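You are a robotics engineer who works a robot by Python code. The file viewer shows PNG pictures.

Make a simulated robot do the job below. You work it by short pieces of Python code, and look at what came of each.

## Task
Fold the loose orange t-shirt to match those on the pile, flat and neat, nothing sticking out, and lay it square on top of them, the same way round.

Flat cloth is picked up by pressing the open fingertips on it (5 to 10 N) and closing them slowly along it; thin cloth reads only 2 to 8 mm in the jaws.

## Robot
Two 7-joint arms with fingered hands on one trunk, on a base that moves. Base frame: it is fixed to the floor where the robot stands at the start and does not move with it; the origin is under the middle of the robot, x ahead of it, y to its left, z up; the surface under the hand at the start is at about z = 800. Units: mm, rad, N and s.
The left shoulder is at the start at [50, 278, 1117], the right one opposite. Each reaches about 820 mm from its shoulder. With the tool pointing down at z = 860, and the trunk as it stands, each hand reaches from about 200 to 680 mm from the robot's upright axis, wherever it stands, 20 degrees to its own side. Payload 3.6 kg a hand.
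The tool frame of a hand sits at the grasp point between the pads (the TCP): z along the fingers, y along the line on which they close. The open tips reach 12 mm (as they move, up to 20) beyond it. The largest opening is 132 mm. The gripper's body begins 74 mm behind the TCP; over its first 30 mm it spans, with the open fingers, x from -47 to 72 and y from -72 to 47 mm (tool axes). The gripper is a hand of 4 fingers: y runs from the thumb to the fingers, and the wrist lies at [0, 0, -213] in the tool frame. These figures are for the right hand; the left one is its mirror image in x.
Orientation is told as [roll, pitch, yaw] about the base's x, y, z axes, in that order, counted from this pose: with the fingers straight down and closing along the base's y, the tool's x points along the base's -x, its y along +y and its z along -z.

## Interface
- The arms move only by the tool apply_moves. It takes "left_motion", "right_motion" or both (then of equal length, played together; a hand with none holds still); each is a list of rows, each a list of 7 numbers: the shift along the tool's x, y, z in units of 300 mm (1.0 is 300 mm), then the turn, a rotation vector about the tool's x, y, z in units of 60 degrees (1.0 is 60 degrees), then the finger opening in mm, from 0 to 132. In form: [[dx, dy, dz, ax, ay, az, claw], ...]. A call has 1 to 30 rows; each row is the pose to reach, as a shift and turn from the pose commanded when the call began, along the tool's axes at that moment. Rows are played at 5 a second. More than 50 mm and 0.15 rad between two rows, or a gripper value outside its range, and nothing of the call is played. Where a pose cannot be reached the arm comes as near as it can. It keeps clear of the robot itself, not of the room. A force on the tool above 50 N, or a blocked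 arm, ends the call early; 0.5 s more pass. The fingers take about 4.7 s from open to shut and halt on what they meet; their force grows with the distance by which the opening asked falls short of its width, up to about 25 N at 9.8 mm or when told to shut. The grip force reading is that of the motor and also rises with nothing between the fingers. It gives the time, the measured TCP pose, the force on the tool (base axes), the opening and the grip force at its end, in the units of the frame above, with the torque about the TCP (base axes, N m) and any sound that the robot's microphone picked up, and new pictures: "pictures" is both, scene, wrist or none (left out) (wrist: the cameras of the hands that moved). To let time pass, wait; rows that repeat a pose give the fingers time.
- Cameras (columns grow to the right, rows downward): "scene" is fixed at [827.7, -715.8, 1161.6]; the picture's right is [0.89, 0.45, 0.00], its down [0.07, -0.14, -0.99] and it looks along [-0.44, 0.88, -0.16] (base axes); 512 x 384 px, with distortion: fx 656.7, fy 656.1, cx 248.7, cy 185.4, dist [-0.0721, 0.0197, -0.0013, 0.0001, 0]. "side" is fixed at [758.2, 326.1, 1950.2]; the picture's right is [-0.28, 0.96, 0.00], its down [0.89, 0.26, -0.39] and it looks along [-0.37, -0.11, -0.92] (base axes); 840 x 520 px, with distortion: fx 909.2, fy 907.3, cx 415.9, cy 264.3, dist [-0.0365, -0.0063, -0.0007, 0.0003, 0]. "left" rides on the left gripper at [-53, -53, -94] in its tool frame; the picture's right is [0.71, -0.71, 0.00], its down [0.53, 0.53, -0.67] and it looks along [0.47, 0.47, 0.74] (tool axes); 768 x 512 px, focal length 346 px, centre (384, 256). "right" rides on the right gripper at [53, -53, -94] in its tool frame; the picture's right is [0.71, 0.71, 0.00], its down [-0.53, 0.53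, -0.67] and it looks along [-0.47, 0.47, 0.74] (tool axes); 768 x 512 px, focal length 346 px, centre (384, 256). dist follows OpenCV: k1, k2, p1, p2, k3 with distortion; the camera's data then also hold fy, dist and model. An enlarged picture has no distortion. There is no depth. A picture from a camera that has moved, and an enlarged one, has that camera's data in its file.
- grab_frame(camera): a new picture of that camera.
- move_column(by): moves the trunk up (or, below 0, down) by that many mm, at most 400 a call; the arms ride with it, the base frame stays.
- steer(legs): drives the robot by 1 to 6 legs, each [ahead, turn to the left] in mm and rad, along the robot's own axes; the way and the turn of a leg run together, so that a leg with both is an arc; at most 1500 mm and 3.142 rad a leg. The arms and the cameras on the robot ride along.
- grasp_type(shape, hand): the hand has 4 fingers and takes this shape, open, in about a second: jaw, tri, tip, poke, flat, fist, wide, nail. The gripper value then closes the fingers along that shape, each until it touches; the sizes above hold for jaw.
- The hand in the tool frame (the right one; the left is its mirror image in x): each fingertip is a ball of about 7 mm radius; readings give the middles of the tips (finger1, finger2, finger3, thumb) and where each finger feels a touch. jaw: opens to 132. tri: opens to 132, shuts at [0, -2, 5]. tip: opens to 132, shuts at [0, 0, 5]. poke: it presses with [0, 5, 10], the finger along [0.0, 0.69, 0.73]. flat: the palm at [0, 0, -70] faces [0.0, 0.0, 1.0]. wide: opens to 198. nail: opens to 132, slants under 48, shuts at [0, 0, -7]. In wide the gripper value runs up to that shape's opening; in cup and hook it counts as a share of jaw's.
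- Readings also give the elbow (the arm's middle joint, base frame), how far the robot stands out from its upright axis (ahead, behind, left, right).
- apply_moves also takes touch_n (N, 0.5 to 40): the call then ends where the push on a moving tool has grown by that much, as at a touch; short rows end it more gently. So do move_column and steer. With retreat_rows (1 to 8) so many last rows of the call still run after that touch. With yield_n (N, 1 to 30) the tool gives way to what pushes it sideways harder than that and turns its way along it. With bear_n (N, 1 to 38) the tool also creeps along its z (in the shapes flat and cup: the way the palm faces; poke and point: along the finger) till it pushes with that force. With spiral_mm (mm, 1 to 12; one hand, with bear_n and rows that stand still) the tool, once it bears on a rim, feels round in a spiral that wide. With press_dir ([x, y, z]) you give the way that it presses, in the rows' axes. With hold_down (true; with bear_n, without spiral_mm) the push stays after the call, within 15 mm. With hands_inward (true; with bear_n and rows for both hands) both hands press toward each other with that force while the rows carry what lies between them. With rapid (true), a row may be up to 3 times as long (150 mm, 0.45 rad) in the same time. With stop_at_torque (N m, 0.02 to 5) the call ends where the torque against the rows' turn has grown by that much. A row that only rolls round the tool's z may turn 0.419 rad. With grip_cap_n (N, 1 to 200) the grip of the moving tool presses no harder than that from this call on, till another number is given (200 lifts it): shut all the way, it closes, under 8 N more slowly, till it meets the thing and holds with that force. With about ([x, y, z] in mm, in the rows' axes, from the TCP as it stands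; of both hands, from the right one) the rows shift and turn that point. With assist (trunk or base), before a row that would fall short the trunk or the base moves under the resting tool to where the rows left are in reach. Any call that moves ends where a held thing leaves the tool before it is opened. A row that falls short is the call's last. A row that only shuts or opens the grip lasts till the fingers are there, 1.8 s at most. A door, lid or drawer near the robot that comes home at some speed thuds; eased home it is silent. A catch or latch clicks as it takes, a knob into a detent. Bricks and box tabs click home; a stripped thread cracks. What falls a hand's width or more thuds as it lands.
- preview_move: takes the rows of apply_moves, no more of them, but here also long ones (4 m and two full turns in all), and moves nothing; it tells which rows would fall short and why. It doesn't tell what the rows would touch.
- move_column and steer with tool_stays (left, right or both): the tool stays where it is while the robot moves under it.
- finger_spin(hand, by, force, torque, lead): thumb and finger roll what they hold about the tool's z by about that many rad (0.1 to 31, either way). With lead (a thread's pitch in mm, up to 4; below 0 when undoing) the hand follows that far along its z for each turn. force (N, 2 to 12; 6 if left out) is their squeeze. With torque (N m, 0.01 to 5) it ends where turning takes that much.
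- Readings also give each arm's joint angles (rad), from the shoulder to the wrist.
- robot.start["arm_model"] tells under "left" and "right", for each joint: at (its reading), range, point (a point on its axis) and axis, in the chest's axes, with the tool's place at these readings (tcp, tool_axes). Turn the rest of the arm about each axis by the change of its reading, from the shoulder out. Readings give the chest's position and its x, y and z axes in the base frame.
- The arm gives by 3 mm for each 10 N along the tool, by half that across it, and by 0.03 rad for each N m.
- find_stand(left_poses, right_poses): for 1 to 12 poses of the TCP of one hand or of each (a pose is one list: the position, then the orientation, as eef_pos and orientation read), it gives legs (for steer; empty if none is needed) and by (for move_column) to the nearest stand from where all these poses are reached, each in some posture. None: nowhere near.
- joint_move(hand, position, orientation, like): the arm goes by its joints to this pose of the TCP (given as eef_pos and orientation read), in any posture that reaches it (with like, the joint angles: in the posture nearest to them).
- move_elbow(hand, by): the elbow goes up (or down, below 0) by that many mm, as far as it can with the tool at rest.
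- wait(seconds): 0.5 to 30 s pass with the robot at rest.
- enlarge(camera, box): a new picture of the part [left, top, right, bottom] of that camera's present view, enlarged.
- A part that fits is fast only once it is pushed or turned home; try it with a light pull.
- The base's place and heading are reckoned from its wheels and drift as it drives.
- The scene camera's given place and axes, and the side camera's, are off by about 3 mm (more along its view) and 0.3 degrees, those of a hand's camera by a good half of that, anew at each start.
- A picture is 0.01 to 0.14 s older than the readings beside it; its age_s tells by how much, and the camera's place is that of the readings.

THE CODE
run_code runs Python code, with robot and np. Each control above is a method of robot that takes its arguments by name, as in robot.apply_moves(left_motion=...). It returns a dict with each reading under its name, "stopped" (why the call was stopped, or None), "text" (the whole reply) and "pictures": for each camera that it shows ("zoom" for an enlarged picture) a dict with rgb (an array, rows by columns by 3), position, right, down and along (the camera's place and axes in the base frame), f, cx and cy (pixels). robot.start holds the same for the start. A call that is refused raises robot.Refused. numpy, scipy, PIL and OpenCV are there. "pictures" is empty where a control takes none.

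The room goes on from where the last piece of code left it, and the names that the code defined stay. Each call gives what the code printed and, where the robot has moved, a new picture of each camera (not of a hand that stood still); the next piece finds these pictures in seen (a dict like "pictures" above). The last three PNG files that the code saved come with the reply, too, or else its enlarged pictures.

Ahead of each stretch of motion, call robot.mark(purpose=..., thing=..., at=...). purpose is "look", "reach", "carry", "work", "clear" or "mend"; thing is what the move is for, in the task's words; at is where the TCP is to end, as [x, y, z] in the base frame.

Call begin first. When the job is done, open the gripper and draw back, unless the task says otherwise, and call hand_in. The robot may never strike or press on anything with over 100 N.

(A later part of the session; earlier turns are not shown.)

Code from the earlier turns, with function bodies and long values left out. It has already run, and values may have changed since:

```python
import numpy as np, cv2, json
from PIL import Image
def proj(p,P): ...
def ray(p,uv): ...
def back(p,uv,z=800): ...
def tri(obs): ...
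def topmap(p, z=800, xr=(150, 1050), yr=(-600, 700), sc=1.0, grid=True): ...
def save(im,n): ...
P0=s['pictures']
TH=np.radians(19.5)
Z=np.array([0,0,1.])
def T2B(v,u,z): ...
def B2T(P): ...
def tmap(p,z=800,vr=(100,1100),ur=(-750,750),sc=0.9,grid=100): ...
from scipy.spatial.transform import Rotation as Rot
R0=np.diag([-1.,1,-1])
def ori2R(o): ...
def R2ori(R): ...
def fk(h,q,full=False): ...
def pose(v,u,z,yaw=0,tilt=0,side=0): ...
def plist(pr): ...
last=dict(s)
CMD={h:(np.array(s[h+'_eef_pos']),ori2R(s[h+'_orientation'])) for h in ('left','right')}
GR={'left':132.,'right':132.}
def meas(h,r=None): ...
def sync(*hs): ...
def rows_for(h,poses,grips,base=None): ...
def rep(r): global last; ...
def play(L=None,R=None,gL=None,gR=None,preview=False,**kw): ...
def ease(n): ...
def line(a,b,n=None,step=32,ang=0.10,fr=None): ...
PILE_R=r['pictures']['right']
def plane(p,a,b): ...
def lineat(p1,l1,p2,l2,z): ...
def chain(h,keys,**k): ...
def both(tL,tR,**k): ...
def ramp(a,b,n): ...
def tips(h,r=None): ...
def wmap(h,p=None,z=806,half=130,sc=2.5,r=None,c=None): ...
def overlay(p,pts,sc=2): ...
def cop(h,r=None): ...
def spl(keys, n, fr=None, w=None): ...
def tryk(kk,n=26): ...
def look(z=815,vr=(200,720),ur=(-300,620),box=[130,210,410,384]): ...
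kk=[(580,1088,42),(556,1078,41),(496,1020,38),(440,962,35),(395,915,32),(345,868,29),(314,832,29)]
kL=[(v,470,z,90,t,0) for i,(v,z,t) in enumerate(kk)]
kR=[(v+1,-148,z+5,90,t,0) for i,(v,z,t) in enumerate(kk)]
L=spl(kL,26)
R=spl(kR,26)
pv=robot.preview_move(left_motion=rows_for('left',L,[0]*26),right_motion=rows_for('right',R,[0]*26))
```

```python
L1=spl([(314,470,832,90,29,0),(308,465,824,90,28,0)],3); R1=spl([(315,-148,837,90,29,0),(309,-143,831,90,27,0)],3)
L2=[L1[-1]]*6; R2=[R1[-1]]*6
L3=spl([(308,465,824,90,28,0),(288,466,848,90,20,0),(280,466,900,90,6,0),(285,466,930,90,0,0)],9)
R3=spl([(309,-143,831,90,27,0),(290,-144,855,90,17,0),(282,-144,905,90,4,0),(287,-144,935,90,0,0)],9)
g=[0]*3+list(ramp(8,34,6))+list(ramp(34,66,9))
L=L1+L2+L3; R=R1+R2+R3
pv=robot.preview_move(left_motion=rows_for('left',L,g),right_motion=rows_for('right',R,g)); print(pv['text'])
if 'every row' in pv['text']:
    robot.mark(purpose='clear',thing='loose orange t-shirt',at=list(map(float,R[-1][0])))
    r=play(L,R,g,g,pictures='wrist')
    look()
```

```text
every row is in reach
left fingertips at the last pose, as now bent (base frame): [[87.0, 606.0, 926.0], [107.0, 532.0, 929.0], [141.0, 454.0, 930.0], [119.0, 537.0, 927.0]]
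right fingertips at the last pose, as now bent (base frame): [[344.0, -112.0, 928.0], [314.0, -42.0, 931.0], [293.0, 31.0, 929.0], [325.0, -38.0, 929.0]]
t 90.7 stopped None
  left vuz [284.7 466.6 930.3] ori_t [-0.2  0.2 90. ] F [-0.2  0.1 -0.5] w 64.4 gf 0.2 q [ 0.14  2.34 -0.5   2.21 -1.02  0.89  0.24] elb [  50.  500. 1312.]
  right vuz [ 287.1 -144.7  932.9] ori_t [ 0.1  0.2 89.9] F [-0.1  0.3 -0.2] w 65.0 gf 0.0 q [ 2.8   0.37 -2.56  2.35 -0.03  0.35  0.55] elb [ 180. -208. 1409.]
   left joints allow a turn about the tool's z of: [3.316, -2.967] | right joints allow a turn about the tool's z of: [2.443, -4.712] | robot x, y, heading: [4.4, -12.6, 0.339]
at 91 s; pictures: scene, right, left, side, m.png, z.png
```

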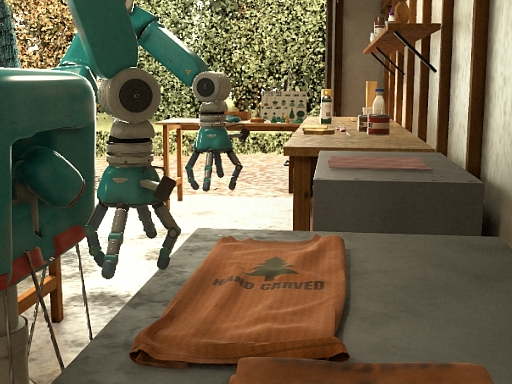

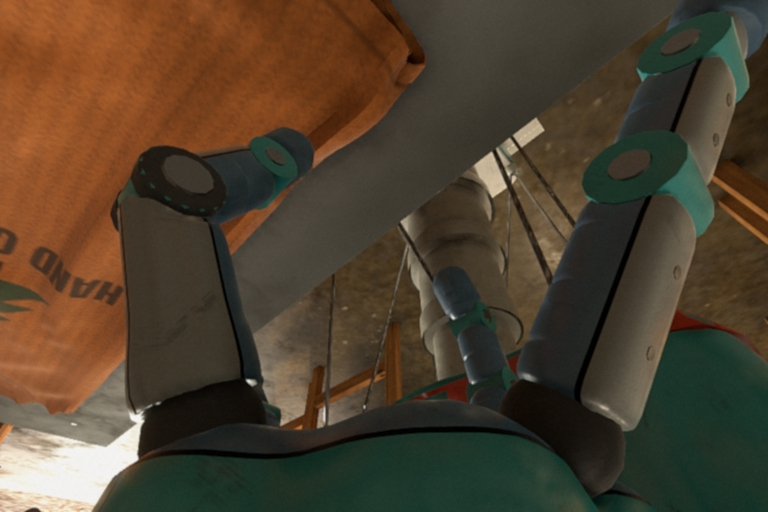

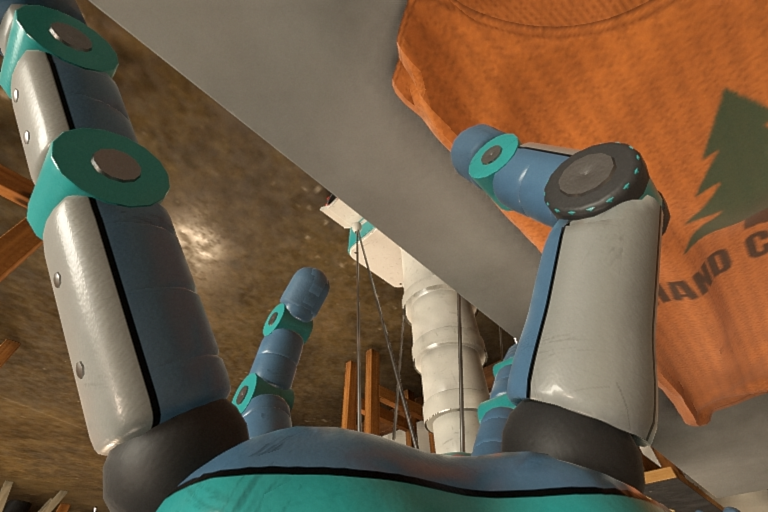

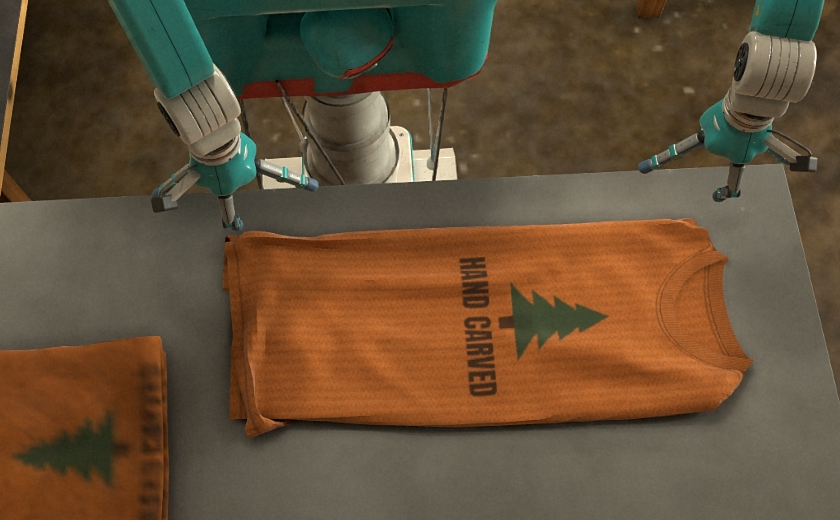

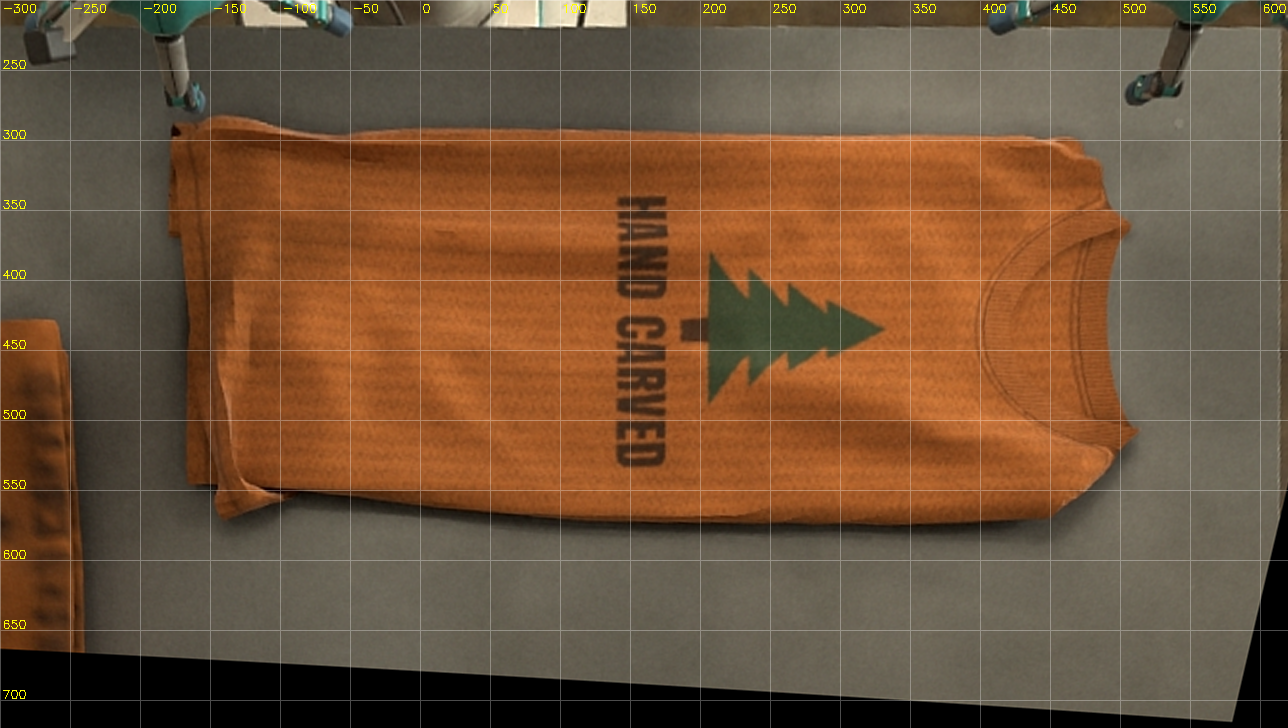

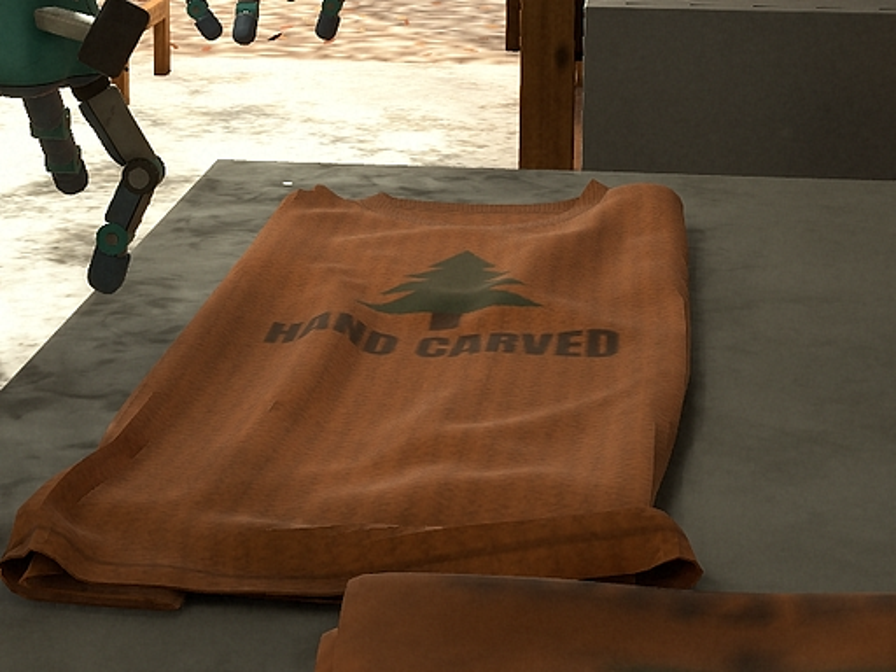

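```python
print(last['clock'],B2T(meas('left')[0]).round(1),B2T(meas('right')[0]).round(1),GR)
p=robot.grab_frame(camera='side')['pictures']['side']
save(tmap(p,z=0,vr=(-800,400),ur=(-1100,900),sc=0.6,grid=100),'floor.png')
# dark board to the right of the robot
print('board corner by heights:')
for z in (700,800,900,1000,1100):
    print(z,B2T(back(PILE_R,[[84,89],[0,31],[0,295]],z)).round(0).tolist(),B2T(back(P0['side'],[[24,27],[0,200]],z)).round(0).tolist())
z1=robot.enlarge(camera='side',box=[0,0,200,260])['pictures']['zoom']
save(z1['rgb'],'z.png')
```

```text
90.7 [284.7 466.6 930.3] [ 287.1 -144.7  932.9] {'left': 66.0, 'right': 66.0}
board corner by heights:
700 [[163.0, -580.0, 700.0], [71.0, -579.0, 700.0], [160.0, -1164.0, 700.0]] [[-177.0, -553.0, 700.0], [152.0, -553.0, 700.0]]
800 [[200.0, -502.0, 800.0], [126.0, -501.0, 800.0], [197.0, -968.0, 800.0]] [[-97.0, -505.0, 800.0], [206.0, -505.0, 800.0]]
900 [[237.0, -425.0, 900.0], [182.0, -424.0, 900.0], [235.0, -773.0, 900.0]] [[-17.0, -456.0, 900.0], [260.0, -456.0, 900.0]]
1000 [[274.0, -347.0, 1000.0], [237.0, -347.0, 1000.0], [272.0, -577.0, 1000.0]] [[63.0, -408.0, 1000.0], [313.0, -407.0, 1000.0]]
1100 [[310.0, -269.0, 1100.0], [293.0, -269.0, 1100.0], [310.0, -381.0, 1100.0]] [[143.0, -359.0, 1100.0], [367.0, -359.0, 1100.0]]
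at 91 s; pictures: floor.png, z.png
```

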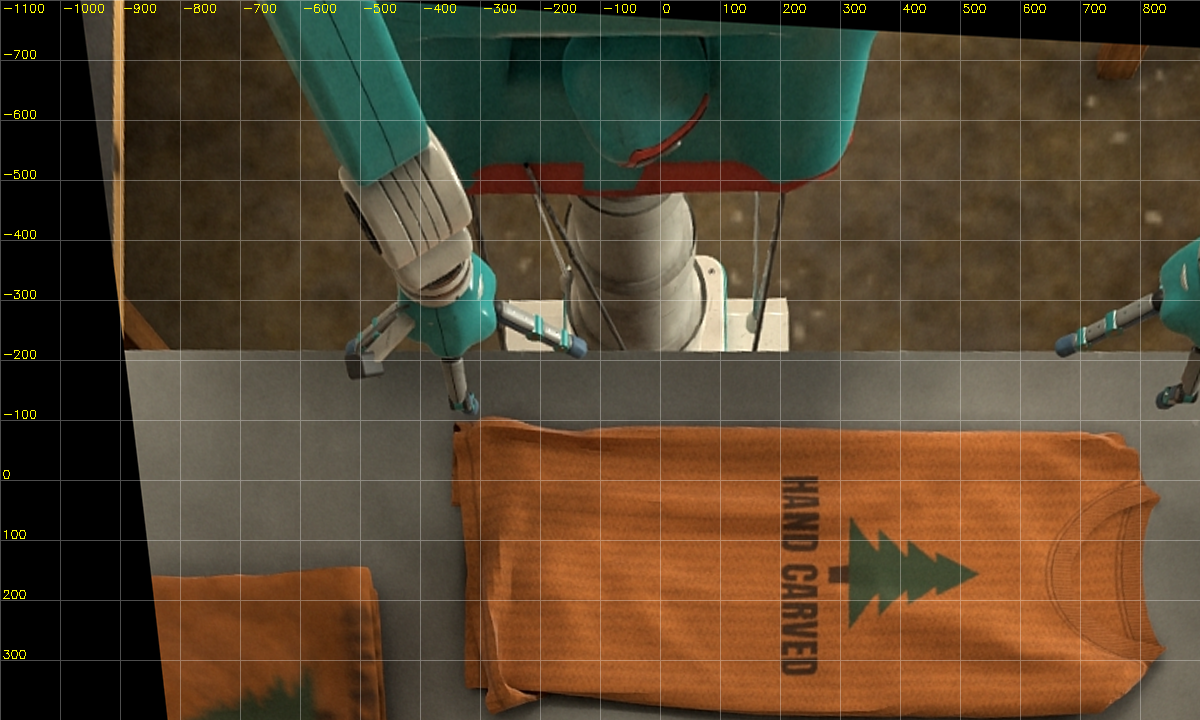

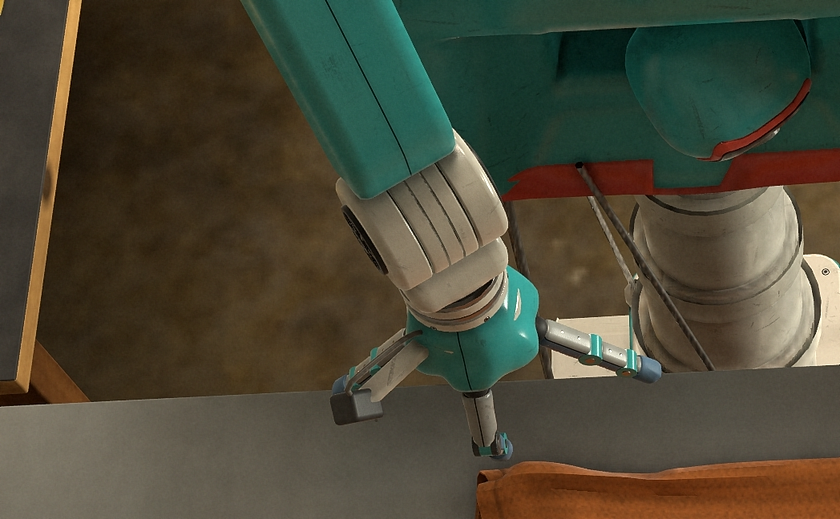

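```python
def stand(r=None):
    x,y,h=(r or last)['robot x, y, heading']; t=B2T(np.array([x,y,0.])); return np.array([t[0],t[1],np.degrees(h-TH)])
def xf(pr,Sfrom,Sto=None):
    Sto=stand() if Sto is None else Sto
    Rz=Rot.from_euler('z',np.radians(Sto[2]-Sfrom[2])).as_matrix()
    return T2B(Sto[0],Sto[1],0)+Rz@(pr[0]-T2B(Sfrom[0],Sfrom[1],0)), Rz@pr[1]
def pose2(v,u,z,yaw=0,lean=0,inp=0):
    # yaw: heading of the whole hold; lean: about the pleat's line (fingers toward tool -y); inp: about the closing line
    R=Rot.from_rotvec(Z*(TH+np.radians(yaw))).as_matrix()@Rot.from_euler('x',-np.radians(lean)).as_matrix()@Rot.from_euler('y',-np.radians(inp)).as_matrix()@R0
    return T2B(v,u,z),R
print(stand(), B2T(pose2(0,0,0,0,80,15)[1][:,2]).round(2))
S1=(0,-13,25); S2=(25,-185,-40); S3=(25,-185,-22)
def pv(L,R,g=0):
    a={}
    if L: a['left_motion']=rows_for('left',L,[g]*len(L))
    if R: a['right_motion']=rows_for('right',R,[g]*len(R))
    t=robot.preview_move(**a)['text']; print('\n'.join(l[:330] for l in t.split('\n') if 'fingertips' not in l)); return 'every row' in t
for yr in (180,0):
    L=[pose(330,250,930,135),xf(pose2(328,153,900,180),S1),xf(pose2(328,153,812,180),S1)]
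    R=[pose(430,-120,930,45+yr/2),xf(pose2(550,153,900,yr),S1),xf(pose2(550,153,818,yr),S1)]
    print('right yaw',yr); pv(L,R,66)
    r_=robot.find_stand(left_poses=[plist(x) for x in L[1:]],right_poses=[plist(x) for x in R[1:]]); print(r_['text'])
for S,lp,rp in ((S2,[pose2(712,-590,1190,0,80,15),pose2(705,-430,1030,0,62,12)],[pose2(492,-590,1190,0,80,15),pose2(485,-430,1030,0,62,12)]),
                (S3,[pose2(705,-430,1030,0,62,12),pose2(697,-268,880,0,28,5)],[pose2(485,-430,1030,0,62,12),pose2(477,-268,880,0,28,5)])):
    r_=robot.find_stand(left_poses=[plist(xf(x,S)) for x in lp],right_poses=[plist(xf(x,S)) for x in rp]); print(S,r_['text'])
```

```text
[ -0.05834387 -13.34603297  -0.07673075] [ 0.26 -0.95 -0.17]
right yaw 180
every row is in reach
legs: [[75.0, 0.0]]
by: -100.0
right yaw 0
every row is in reach
legs: [[75.0, 0.0]]
by: -100.0
(25, -185, -40) legs: [[0.0, 1.25], [237.2, 0.0], [0.0, -1.511]]
by: 100.0
(25, -185, -22) legs: [[0.0, 1.107], [167.7, 0.0], [0.0, -1.368]]
by: 0.0
at 91 s; pictures: scene, side
```

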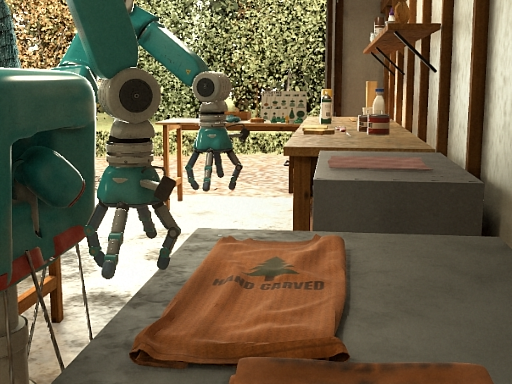

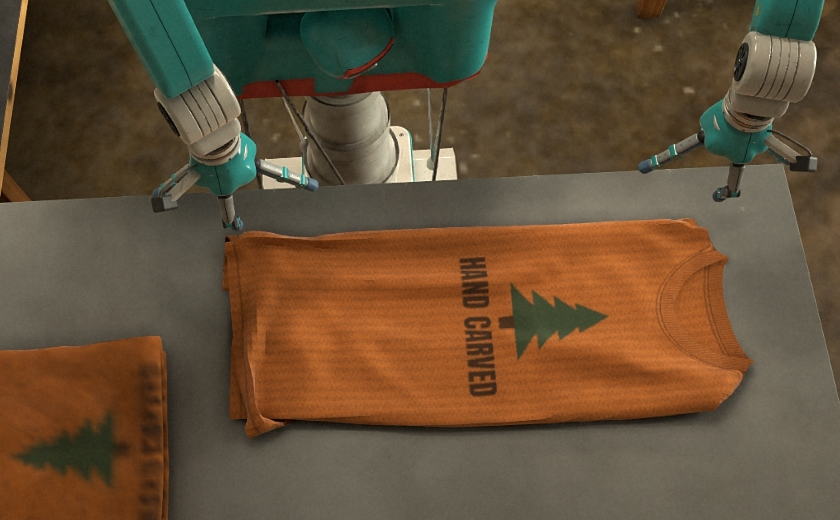

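```python
HW=111
def hold(v,u,z,yaw,lean=0,inp=0,dz=6,hw=None):
    hw=HW if hw is None else hw
    d=hw*np.array([np.cos(np.radians(yaw)),np.sin(np.radians(yaw))])
    return pose2(v+d[0],u+d[1],z,yaw,lean,inp),pose2(v-d[0],u-d[1],z+dz,yaw,lean,inp)
S0=(0,0,0)
def chainpv(items,pre=True):
    L=[pose(330,250,930,135)] if pre else []; R=[pose(430,-120,930,135)] if pre else []
    for S,k in items:
        a,b=hold(*k); L.append(xf(a,S)); R.append(xf(b,S))
    return pv(L,R,0)
base=[(S1,(439,153,900,180)),(S1,(439,153,812,180)),(S1,(439,153,1000,175,10)),(S1,(430,153,1215,160,30)),(S0,(450,0,1220,120,40)),(S0,(470,0,1220,90,50))]
for S2,lean,inp in (((25,-185,-40),80,15),((25,-185,-40),85,22),((30,-190,-42),88,18)):
    S3=(S2[0],S2[1],-22); print(S2,lean,inp)
    chainpv(base+[(S0,(560,60,1220,65,65,8)),(S2,(606,-588,1200,-2.4,lean,inp)),(S2,(600,-430,1030,-2.4,65,inp)),(S3,(600,-430,1030,-2.4,65,inp)),(S3,(587,-268,880,-2.4,28,5))])
```

```text
(25, -185, -40) 80 15
right hand would fall short: row 9, 10, 11, 12 (row 9: the arm would meet the robot's body; short by 28.0 mm and 0.105 rad; no clear posture reaches the last pose from here; it does with the base 100.0 mm ahead and 0.0 to the left and the trunk moved by -300.0; it does with the tool turned by [0.192, 0.175, 0.017] rad about the 
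(25, -185, -40) 85 22
right hand would fall short: row 9, 10, 11, 12 (row 9: the arm would meet the robot's body; short by 9.0 mm and 0.035 rad; no clear posture reaches the last pose from here; it does with the base 100.0 mm ahead and 0.0 to the left and the trunk moved by -300.0; it does with the tool turned by [0.192, 0.175, 0.017] rad about the b
(30, -190, -42) 88 18
left hand would fall short: row 12 (row 12: joint 3, 5 at its end (1 is at the shoulder); short by 11.0 mm and 0.07 rad; another posture of the arm reaches the last pose; with assist the robot looks for a place from which the rows are in reach)
right hand would fall short: row 9, 10, 11, 12 (row 9: the arm would meet the robot's body; short by 44.0 mm and 0.192 rad; no clear posture reaches the last pose from here; it does with the tool turned by [0.192, 0.175, 0.017] rad about the base axes; with assist the robot looks for a place from which the rows are in reach)
at 91 s; pictures: scene, side
```

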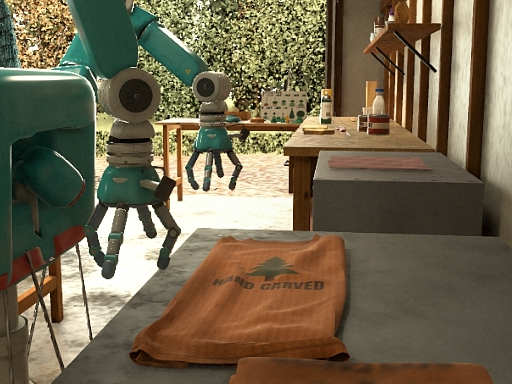

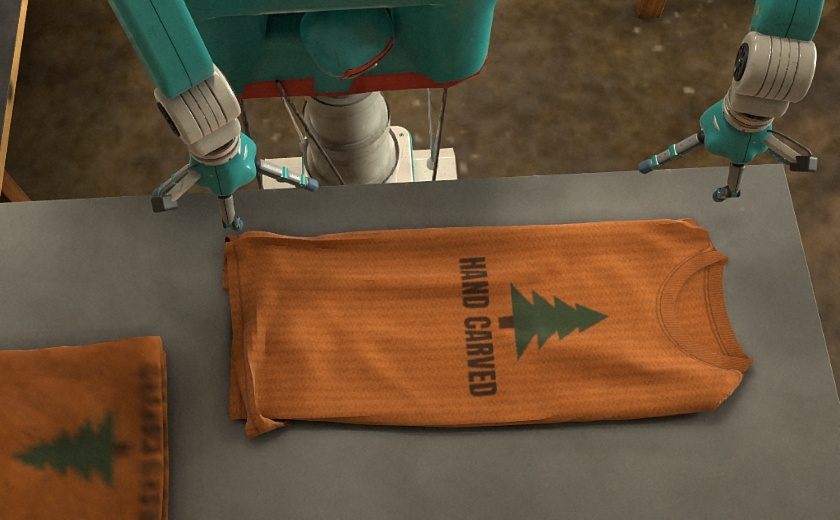

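```python
import time
def probe(h,pr,via=None):
    ps=(via or [])+[pr]
    t=robot.preview_move(**{h+'_motion':rows_for(h,ps,[66]*len(ps))})['text']
    if 'every row' in t: return 'ok'
    if 'another posture' in t: return 'alt'
    return 'body' if "robot's body" in t else 'no'
t0=time.time()
via=[xf(pose2(480,-150,1100,90,30),S0)]
for z in (1070,1200,1320):
    for x in (380,440,500):
        out=[]
        for y in (20,60,100,140,180):
            R_=pose2(0,0,0,30,45,10)[1]; P=T2B(x,y,z)+R_[:,2]*213
            d=np.linalg.norm(np.array([x,y,z])-[50,-278,1117])
            out.append('%d:%s(%d)'%(y,probe('right',xf((P,R_),S0),via) if d<606 else '-',d))
        print(z,x,out)
print(time.time()-t0)
```

```text
1070 380 ['20:ok(447)', '60:ok(474)', '100:ok(503)', '140:alt(534)', '180:body(566)']
1070 440 ['20:ok(493)', '60:ok(518)', '100:ok(545)', '140:body(573)', '180:body(603)']
1070 500 ['20:ok(541)', '60:ok(564)', '100:body(589)', '140:-(615)', '180:-(643)']
1200 380 ['20:ok(452)', '60:ok(479)', '100:ok(508)', '140:body(538)', '180:body(570)']
1200 440 ['20:ok(497)', '60:ok(522)', '100:ok(549)', '140:body(577)', '180:-(607)']
1200 500 ['20:ok(546)', '60:ok(568)', '100:body(593)', '140:-(619)', '180:-(647)']
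1320 380 ['20:ok(488)', '60:ok(514)', '100:ok(541)', '140:body(569)', '180:body(599)']
1320 440 ['20:ok(531)', '60:ok(554)', '100:body(579)', '140:-(606)', '180:-(634)']
1320 500 ['20:ok(576)', '60:body(598)', '100:-(621)', '140:-(646)', '180:-(673)']
5.66400671005249
at 91 s; pictures: scene, side
```

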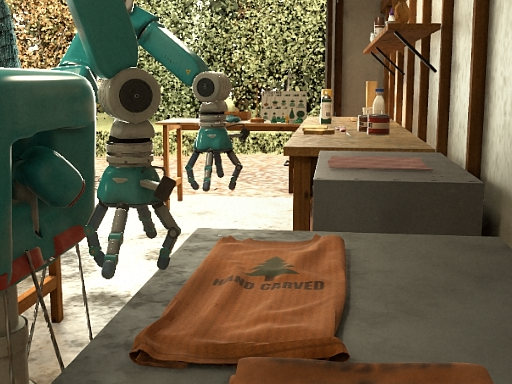

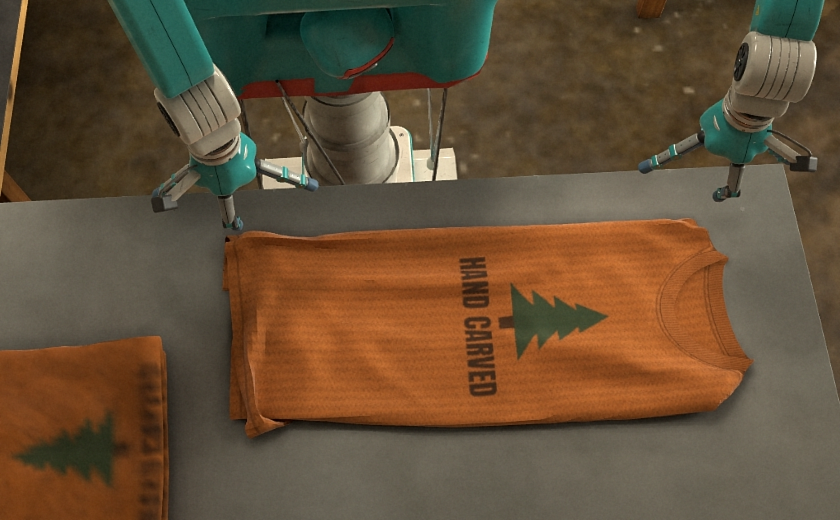

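```python
def margin(h,pr,S,col=0):
    W=B2T(pr[0]-pr[1][:,2]*213); c,s_=np.cos(np.radians(S[2])),np.sin(np.radians(S[2]))
    dx,du=W[0]-S[0],W[1]-S[1]; x,y=c*dx+s_*du,-s_*dx+c*du
    if h=='left': y=-y
    d=np.linalg.norm([x-50,y+278,W[2]-1117-col])
    lim=min(598,np.interp(y,[0,60,100,140,180],[600,580,555,515,430]))
    return lim-d
def vbmax(phi):
    c,s_=np.cos(np.radians(phi)),np.sin(np.radians(phi))
    return 198-max(x*c-y*s_ for x,y in ((73,184),(100,150),(130,0),(125,-45)))
pts={'start':(606,-588,1195,(30,95)),'mid':(599,-450,1050,(20,85)),'mid2':(594,-370,975,(15,75)),'end':(587,-268,880,(5,45))}
for ub in (-185,-220):
  for nm,(v,u,z,lr) in pts.items():
    print('ub',ub,nm)
    for phi in (-45,-38,-30,-22,-15,-8):
        S=(min(vbmax(phi),vbmax(-38)),ub,phi); o=[]
        for i,h in enumerate(('left','right')):
            best=None
            for inp in range(0,41,4):
                c=[(margin(h,hold(v,u,z,-2.4,ln,inp)[i],S),ln) for ln in range(lr[0],lr[1]+1,5)]
                okl=[ln for m,ln in c if m>8]
                if okl: best=(inp,min(okl),max(okl)); break
            o.append(best)
        print('   ',phi,round(S[0]),o)
z1=robot.enlarge(camera='right',box=[560,60,768,300])['pictures']['zoom']
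save(cv2.resize(PILE_R['rgb'][0:330,0:200],None,fx=2.5,fy=2.5,interpolation=cv2.INTER_CUBIC),'z.png')
```

```text
ub -185 start
    -45 16 [(4, 90, 95), (36, 30, 95)]
    -38 27 [(16, 85, 95), (20, 80, 95)]
    -30 27 [None, (8, 45, 95)]
    -22 27 [None, (0, 40, 95)]
    -15 27 [None, (0, 30, 95)]
    -8 27 [None, (0, 30, 95)]
ub -185 mid
    -45 16 [(0, 30, 85), (36, 20, 25)]
    -38 27 [(0, 40, 85), (20, 20, 20)]
    -30 27 [(0, 65, 85), (4, 20, 20)]
    -22 27 [(12, 65, 85), (0, 20, 45)]
    -15 27 [(24, 75, 85), (0, 20, 85)]
    -8 27 [None, (0, 20, 85)]
ub -185 mid2
    -45 16 [(0, 15, 75), (40, 15, 15)]
    -38 27 [(0, 15, 75), (28, 15, 20)]
    -30 27 [(0, 30, 75), (12, 15, 15)]
    -22 27 [(0, 60, 75), (0, 15, 25)]
    -15 27 [(12, 55, 75), (0, 15, 45)]
    -8 27 [(24, 55, 75), (0, 15, 70)]
ub -185 end
    -45 16 [(0, 5, 45), None]
    -38 27 [(0, 5, 45), (40, 5, 5)]
    -30 27 [(0, 5, 45), (24, 5, 5)]
    -22 27 [(0, 20, 45), (8, 5, 5)]
    -15 27 [(4, 35, 45), (0, 5, 15)]
    -8 27 [(12, 45, 45), (0, 5, 30)]
ub -220 start
    -45 16 [(0, 80, 95), (36, 30, 30)]
    -38 27 [(8, 80, 95), (24, 30, 95)]
    -30 27 [(24, 85, 95), (12, 30, 95)]
    -22 27 [None, (0, 40, 95)]
    -15 27 [None, (0, 30, 95)]
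    -8 27 [None, (0, 30, 95)]
ub -220 mid
    -45 16 [(0, 20, 85), (40, 20, 25)]
    -38 27 [(0, 30, 85), (24, 20, 20)]
    -30 27 [(0, 50, 85), (12, 20, 25)]
    -22 27 [(4, 80, 85), (0, 20, 30)]
    -15 27 [(16, 75, 85), (0, 20, 65)]
    -8 27 [(32, 70, 85), (0, 20, 85)]
ub -220 mid2
    -45 16 [(0, 15, 75), None]
    -38 27 [(0, 15, 75), (32, 15, 15)]
    -30 27 [(0, 20, 75), (20, 15, 15)]
    -22 27 [(0, 45, 75), (0, 15, 15)]
    -15 27 [(8, 50, 75), (0, 15, 30)]
    -8 27 [(16, 70, 70), (0, 15, 55)]
ub -220 end
    -45 16 [(0, 5, 45), None]
    -38 27 [(0, 5, 45), None]
    -30 27 [(0, 5, 45), (36, 5, 5)]
    -22 27 [(0, 5, 45), (16, 5, 5)]
    -15 27 [(0, 35, 45), (0, 5, 5)]
    -8 27 [(12, 30, 45), (0, 5, 20)]
at 91 s; pictures: z.png
```

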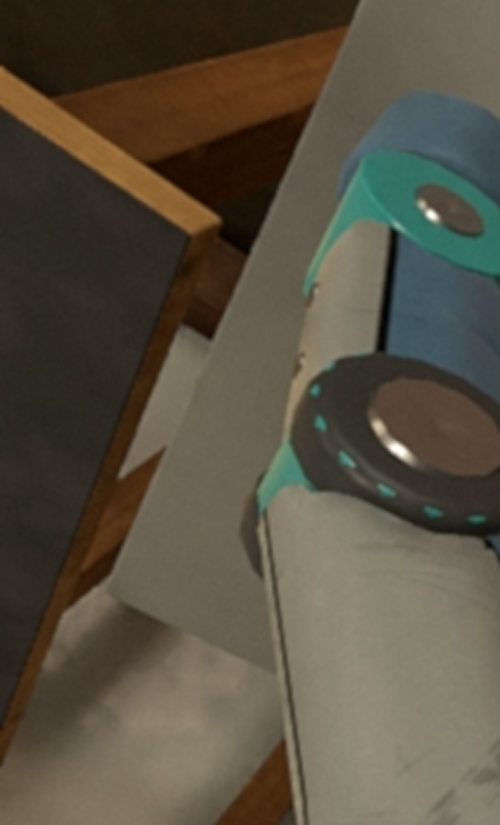

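```python
robot.mark(purpose='reach',thing='loose orange t-shirt',at=list(map(float,T2B(548,156,818))))
r=robot.steer(legs=[[0,float(np.radians(25))]]); rep(r); sync(); print(stand())
def ypr(h):
    Rt=Rot.from_rotvec(-Z*TH).as_matrix()@CMD[h][1]; return np.degrees(R2ori(Rt))
a=B2T(CMD['left'][0]); b=B2T(CMD['right'][0]); ya=ypr('left')[2]; yb=ypr('right')[2]
L=spl([(a[0],a[1],a[2],ya,0,0),(230,370,925,145,0,0),(322,190,895,175,0,0),(328,156,862,180,0,0)],18)
R=spl([(b[0],b[1],b[2],yb,0,0),(460,30,930,145,0,0),(545,135,900,175,0,0),(549,156,868,180,0,0)],18)
ok=pv(L+[pose(328,156,810,180)],R+[pose(549,156,816,180)],66)
print(min(np.linalg.norm(l[0]-r_[0]) for l,r_ in zip(L,R)))
if ok:
    r=play(L,R,66,66,pictures='wrist')
    save(np.hstack([wmap('right',z=818),wmap('left',z=818)]),'w.png')
```

```text
t 92.6 stopped None
  left vuz [ 66.2 526.  930. ] ori_t [1.000e-01 1.000e-01 1.142e+02] F [ 0.4  0.2 -0.3] w 64.4 gf 0.0 q [ 0.14  2.34 -0.49  2.2  -1.03  0.9   0.25] elb [-162.  460. 1312.]
  right vuz [318.4 -30.7 932.4] ori_t [  0.2   0.2 114.1] F [-0.4  0.1 -0.1] w 65.0 gf 0.0 q [ 2.8   0.37 -2.56  2.35 -0.03  0.35  0.55] elb [ 247. -132. 1409.]
   robot x, y, heading: [12.6, -28.5, 0.765]
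[  2.3637873  -31.07124892  24.33127133]
every row is in reach
221.08143296079837
t 98.0 stopped None
  left vuz [328.6 156.3 862.1] ori_t [ -0.2   0.2 179.9] F [ 0.1  0.1 -0.3] w 64.4 gf 0.1 q [ 1.39  0.5  -1.23  1.87 -1.73  1.61  2.77] elb [ 196.  412. 1069.]
  right vuz [548.9 155.9 867.9] ori_t [   0.     0.2 -179.8] F [-0.1  0.3 -0.3] w 65.0 gf 0.0 q [ 1.87  0.28 -2.06  0.88 -0.83  1.17 -0.42] elb [ 418.  -85. 1178.]
   left joints allow a turn about the tool's z of: [5.76, -0.349] | right joints allow a turn about the tool's z of: [3.665, -2.618] | robot x, y, heading: [12.6, -28.5, 0.765]
at 98 s; pictures: scene, right, left, side, w.png
```

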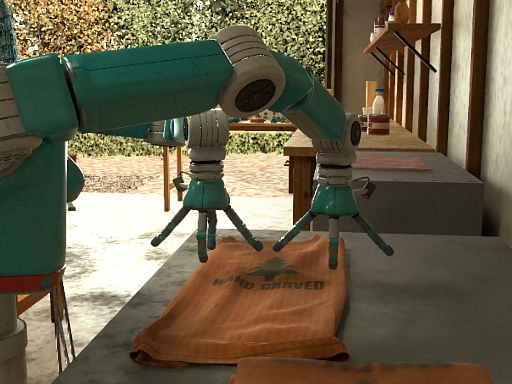

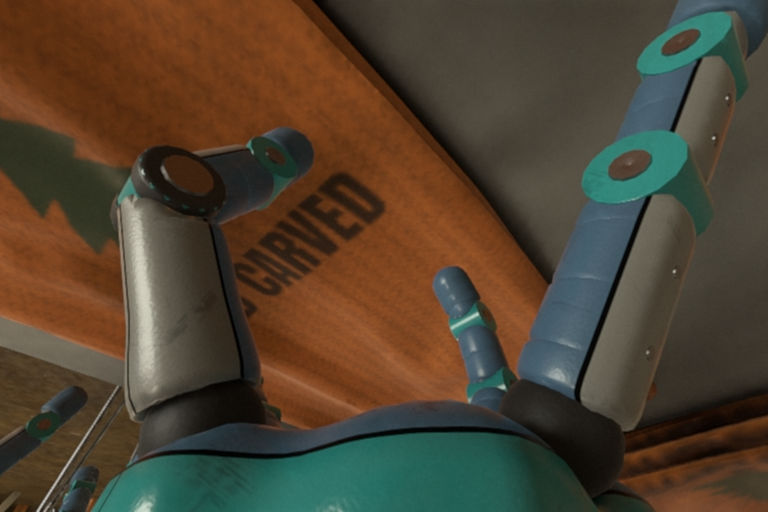

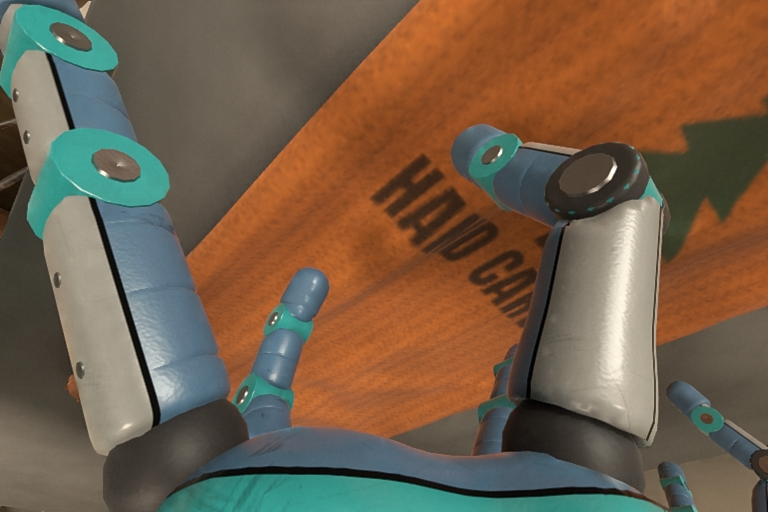

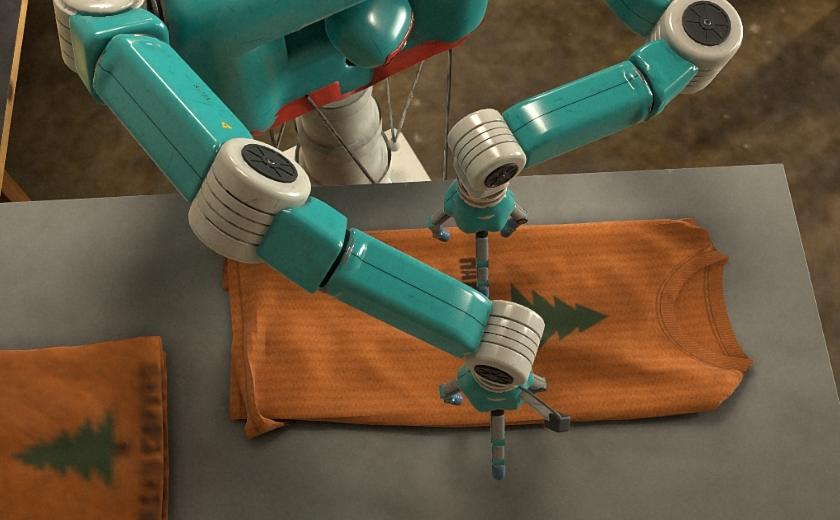

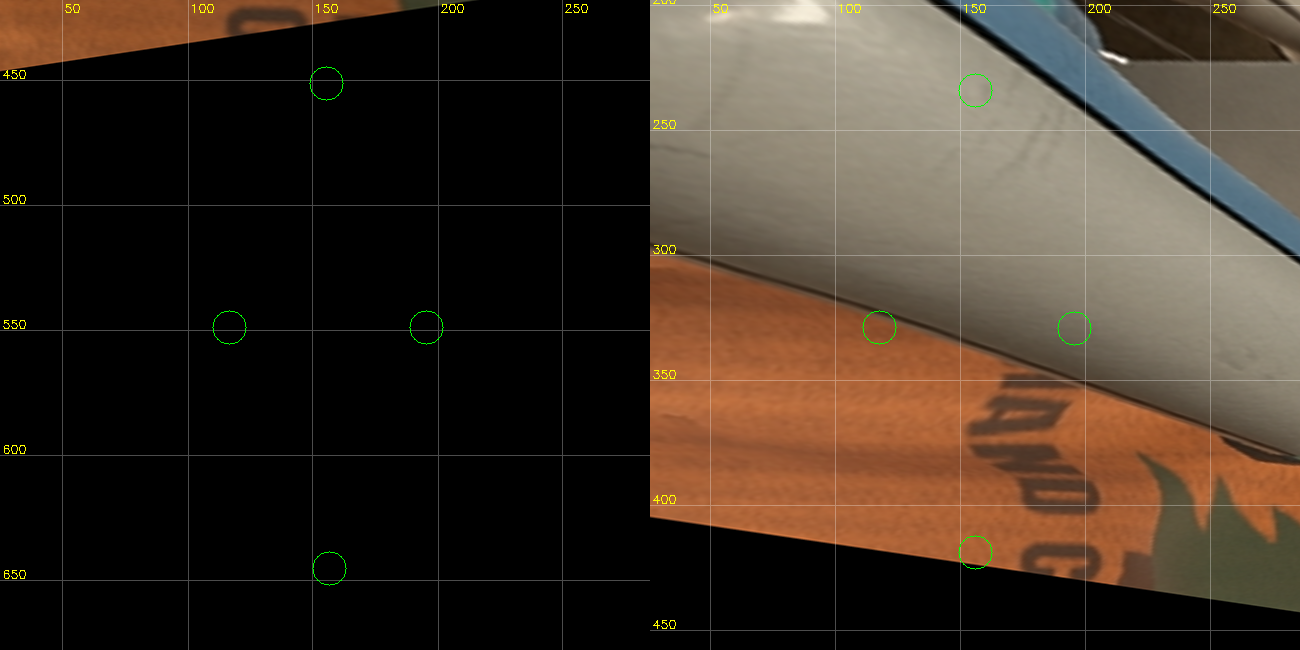

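```python
save(np.hstack([wmap('right',z=824),wmap('left',z=812)]),'w.png')
z1=robot.enlarge(camera='scene',box=[130,170,410,384])['pictures']['zoom']
save(overlay(z1,np.vstack([tips('left'),tips('right')])),'z.png')
z2=robot.enlarge(camera='side',box=[380,170,620,500])['pictures']['zoom']
save(overlay(z2,np.vstack([tips('left'),tips('right')]),sc=1.5),'o.png')
```

```text
at 98 s; pictures: w.png, z.png, o.png
```

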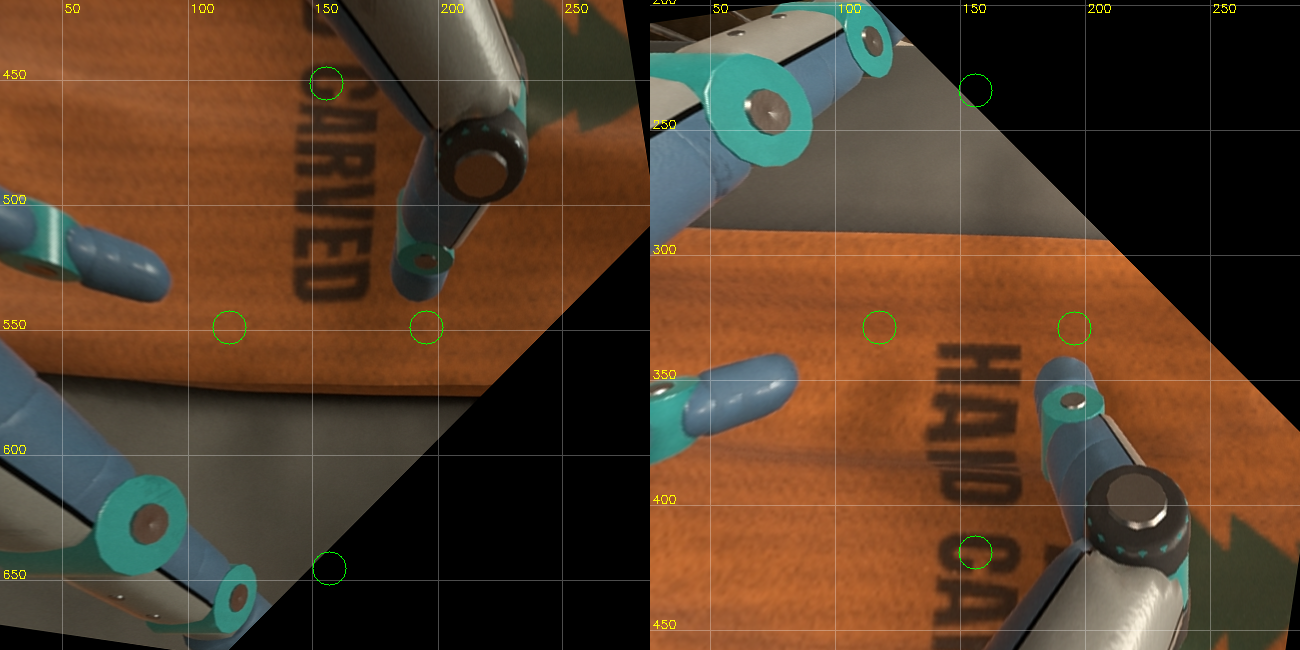

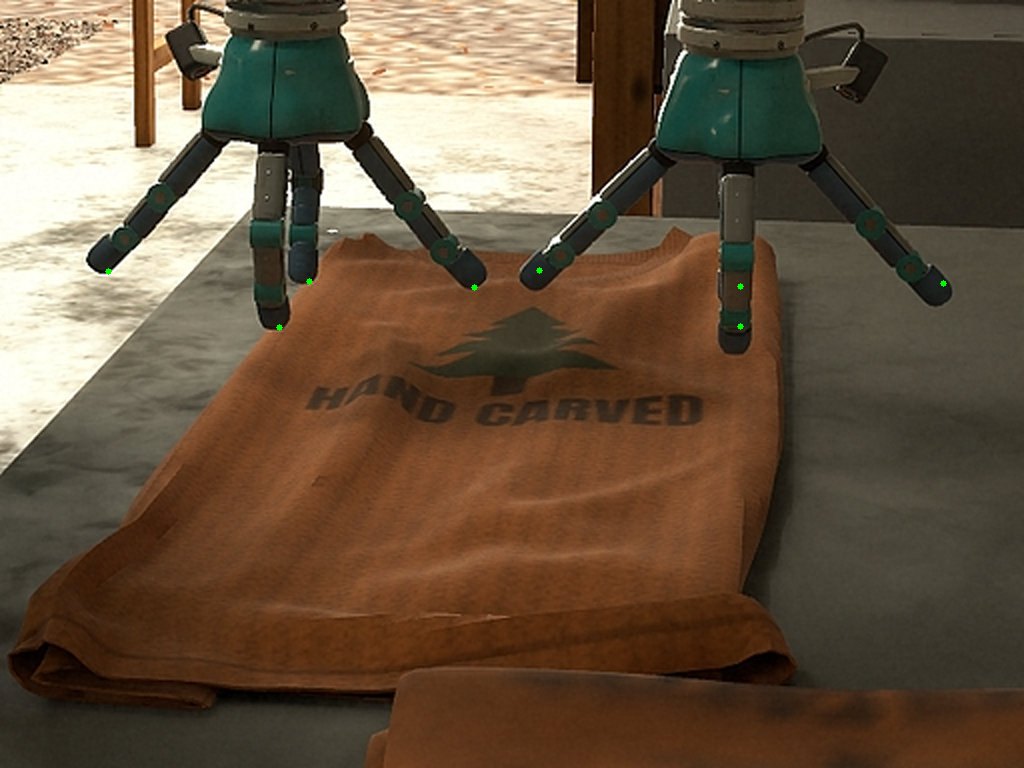

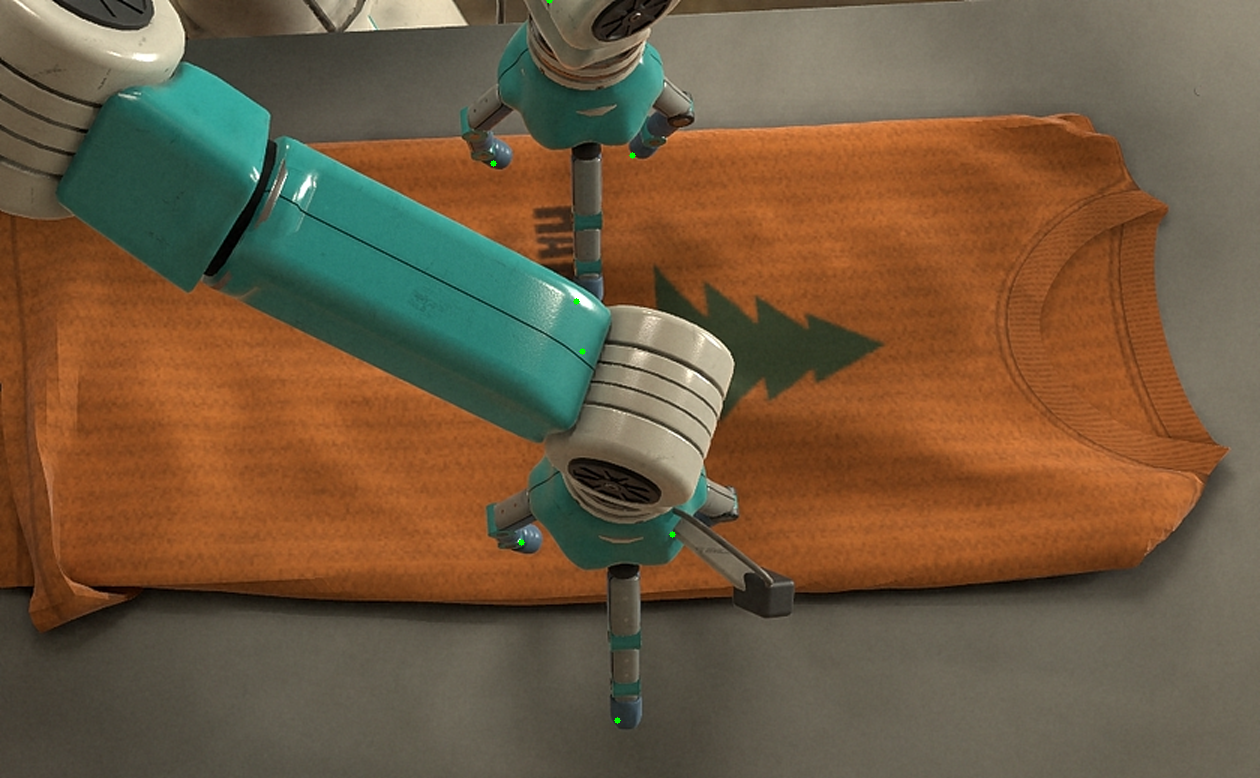

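```python
tL=pose(323,153,820,180); tR=pose(545,153,827,180)
L,R=both(tL,tR,step=9)
robot.mark(purpose='reach',thing='loose orange t-shirt',at=list(map(float,T2B(545,153,818))))
r=play(L,R,66,66)
r=play([tL]*7,[tR]*7,66,66,bear_n=8,pictures='wrist')
print(cop('left'),cop('right'),r['left_fingertips'],r['right_fingertips'],r.get('left_touch'),r.get('right_touch'))
```

```text
t 99.3 stopped None
  left vuz [323.8 153.5 820.1] ori_t [-1.000e-01  2.000e-01  1.798e+02] F [ 0.   0.1 -0.5] w 64.4 gf 0.1 q [ 1.32  0.48 -1.3   1.86 -1.81  1.56  2.77] elb [ 191.  411. 1045.]
  right vuz [545.9 153.1 826.4] ori_t [   0.     0.2 -179.8] F [-0.1  0.1 -0.1] w 65.0 gf 0.0 q [ 1.8   0.25 -2.07  0.88 -0.87  1.1  -0.4 ] elb [ 421.  -83. 1155.]
   left joints allow a turn about the tool's z of: [5.76, -0.349] | right joints allow a turn about the tool's z of: [3.665, -2.618] | robot x, y, heading: [12.6, -28.5, 0.763]
t 101.1 stopped None
  left vuz [323.6 152.8 810.2] ori_t [-1.000e-01  3.000e-01  1.798e+02] F [-0.8  0.3  7.9] w 66.4 gf 0.0 q [ 1.31  0.47 -1.31  1.85 -1.83  1.54  2.76] elb [ 190.  409. 1039.]
  right vuz [545.4 153.4 818.9] ori_t [ 1.000e-01  4.000e-01 -1.798e+02] F [-0.4 -0.4  8.6] w 66.4 gf 0.0 q [ 1.78  0.24 -2.08  0.86 -0.87  1.09 -0.4 ] elb [ 420.  -82. 1148.]
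   left joints allow a turn about the tool's z of: [5.76, -0.349] | right joints allow a turn about the tool's z of: [3.665, -2.618] | robot x, y, heading: [12.6, -28.5, 0.763]
[-0.14880781 -8.00438312] [  8.243915   -11.55413841] [[-94.5, 0.4, -8.3], [0.1, 38.2, 4.8], [90.4, -0.1, -5.5], [-0.2, -40.3, 4.8]] [[96.4, -0.7, -8.8], [0.8, 39.3, 4.7], [-97.5, -0.2, -10.2], [-0.3, -39.2, 5.5]] None None
at 101 s; pictures: scene, right, left, side
```

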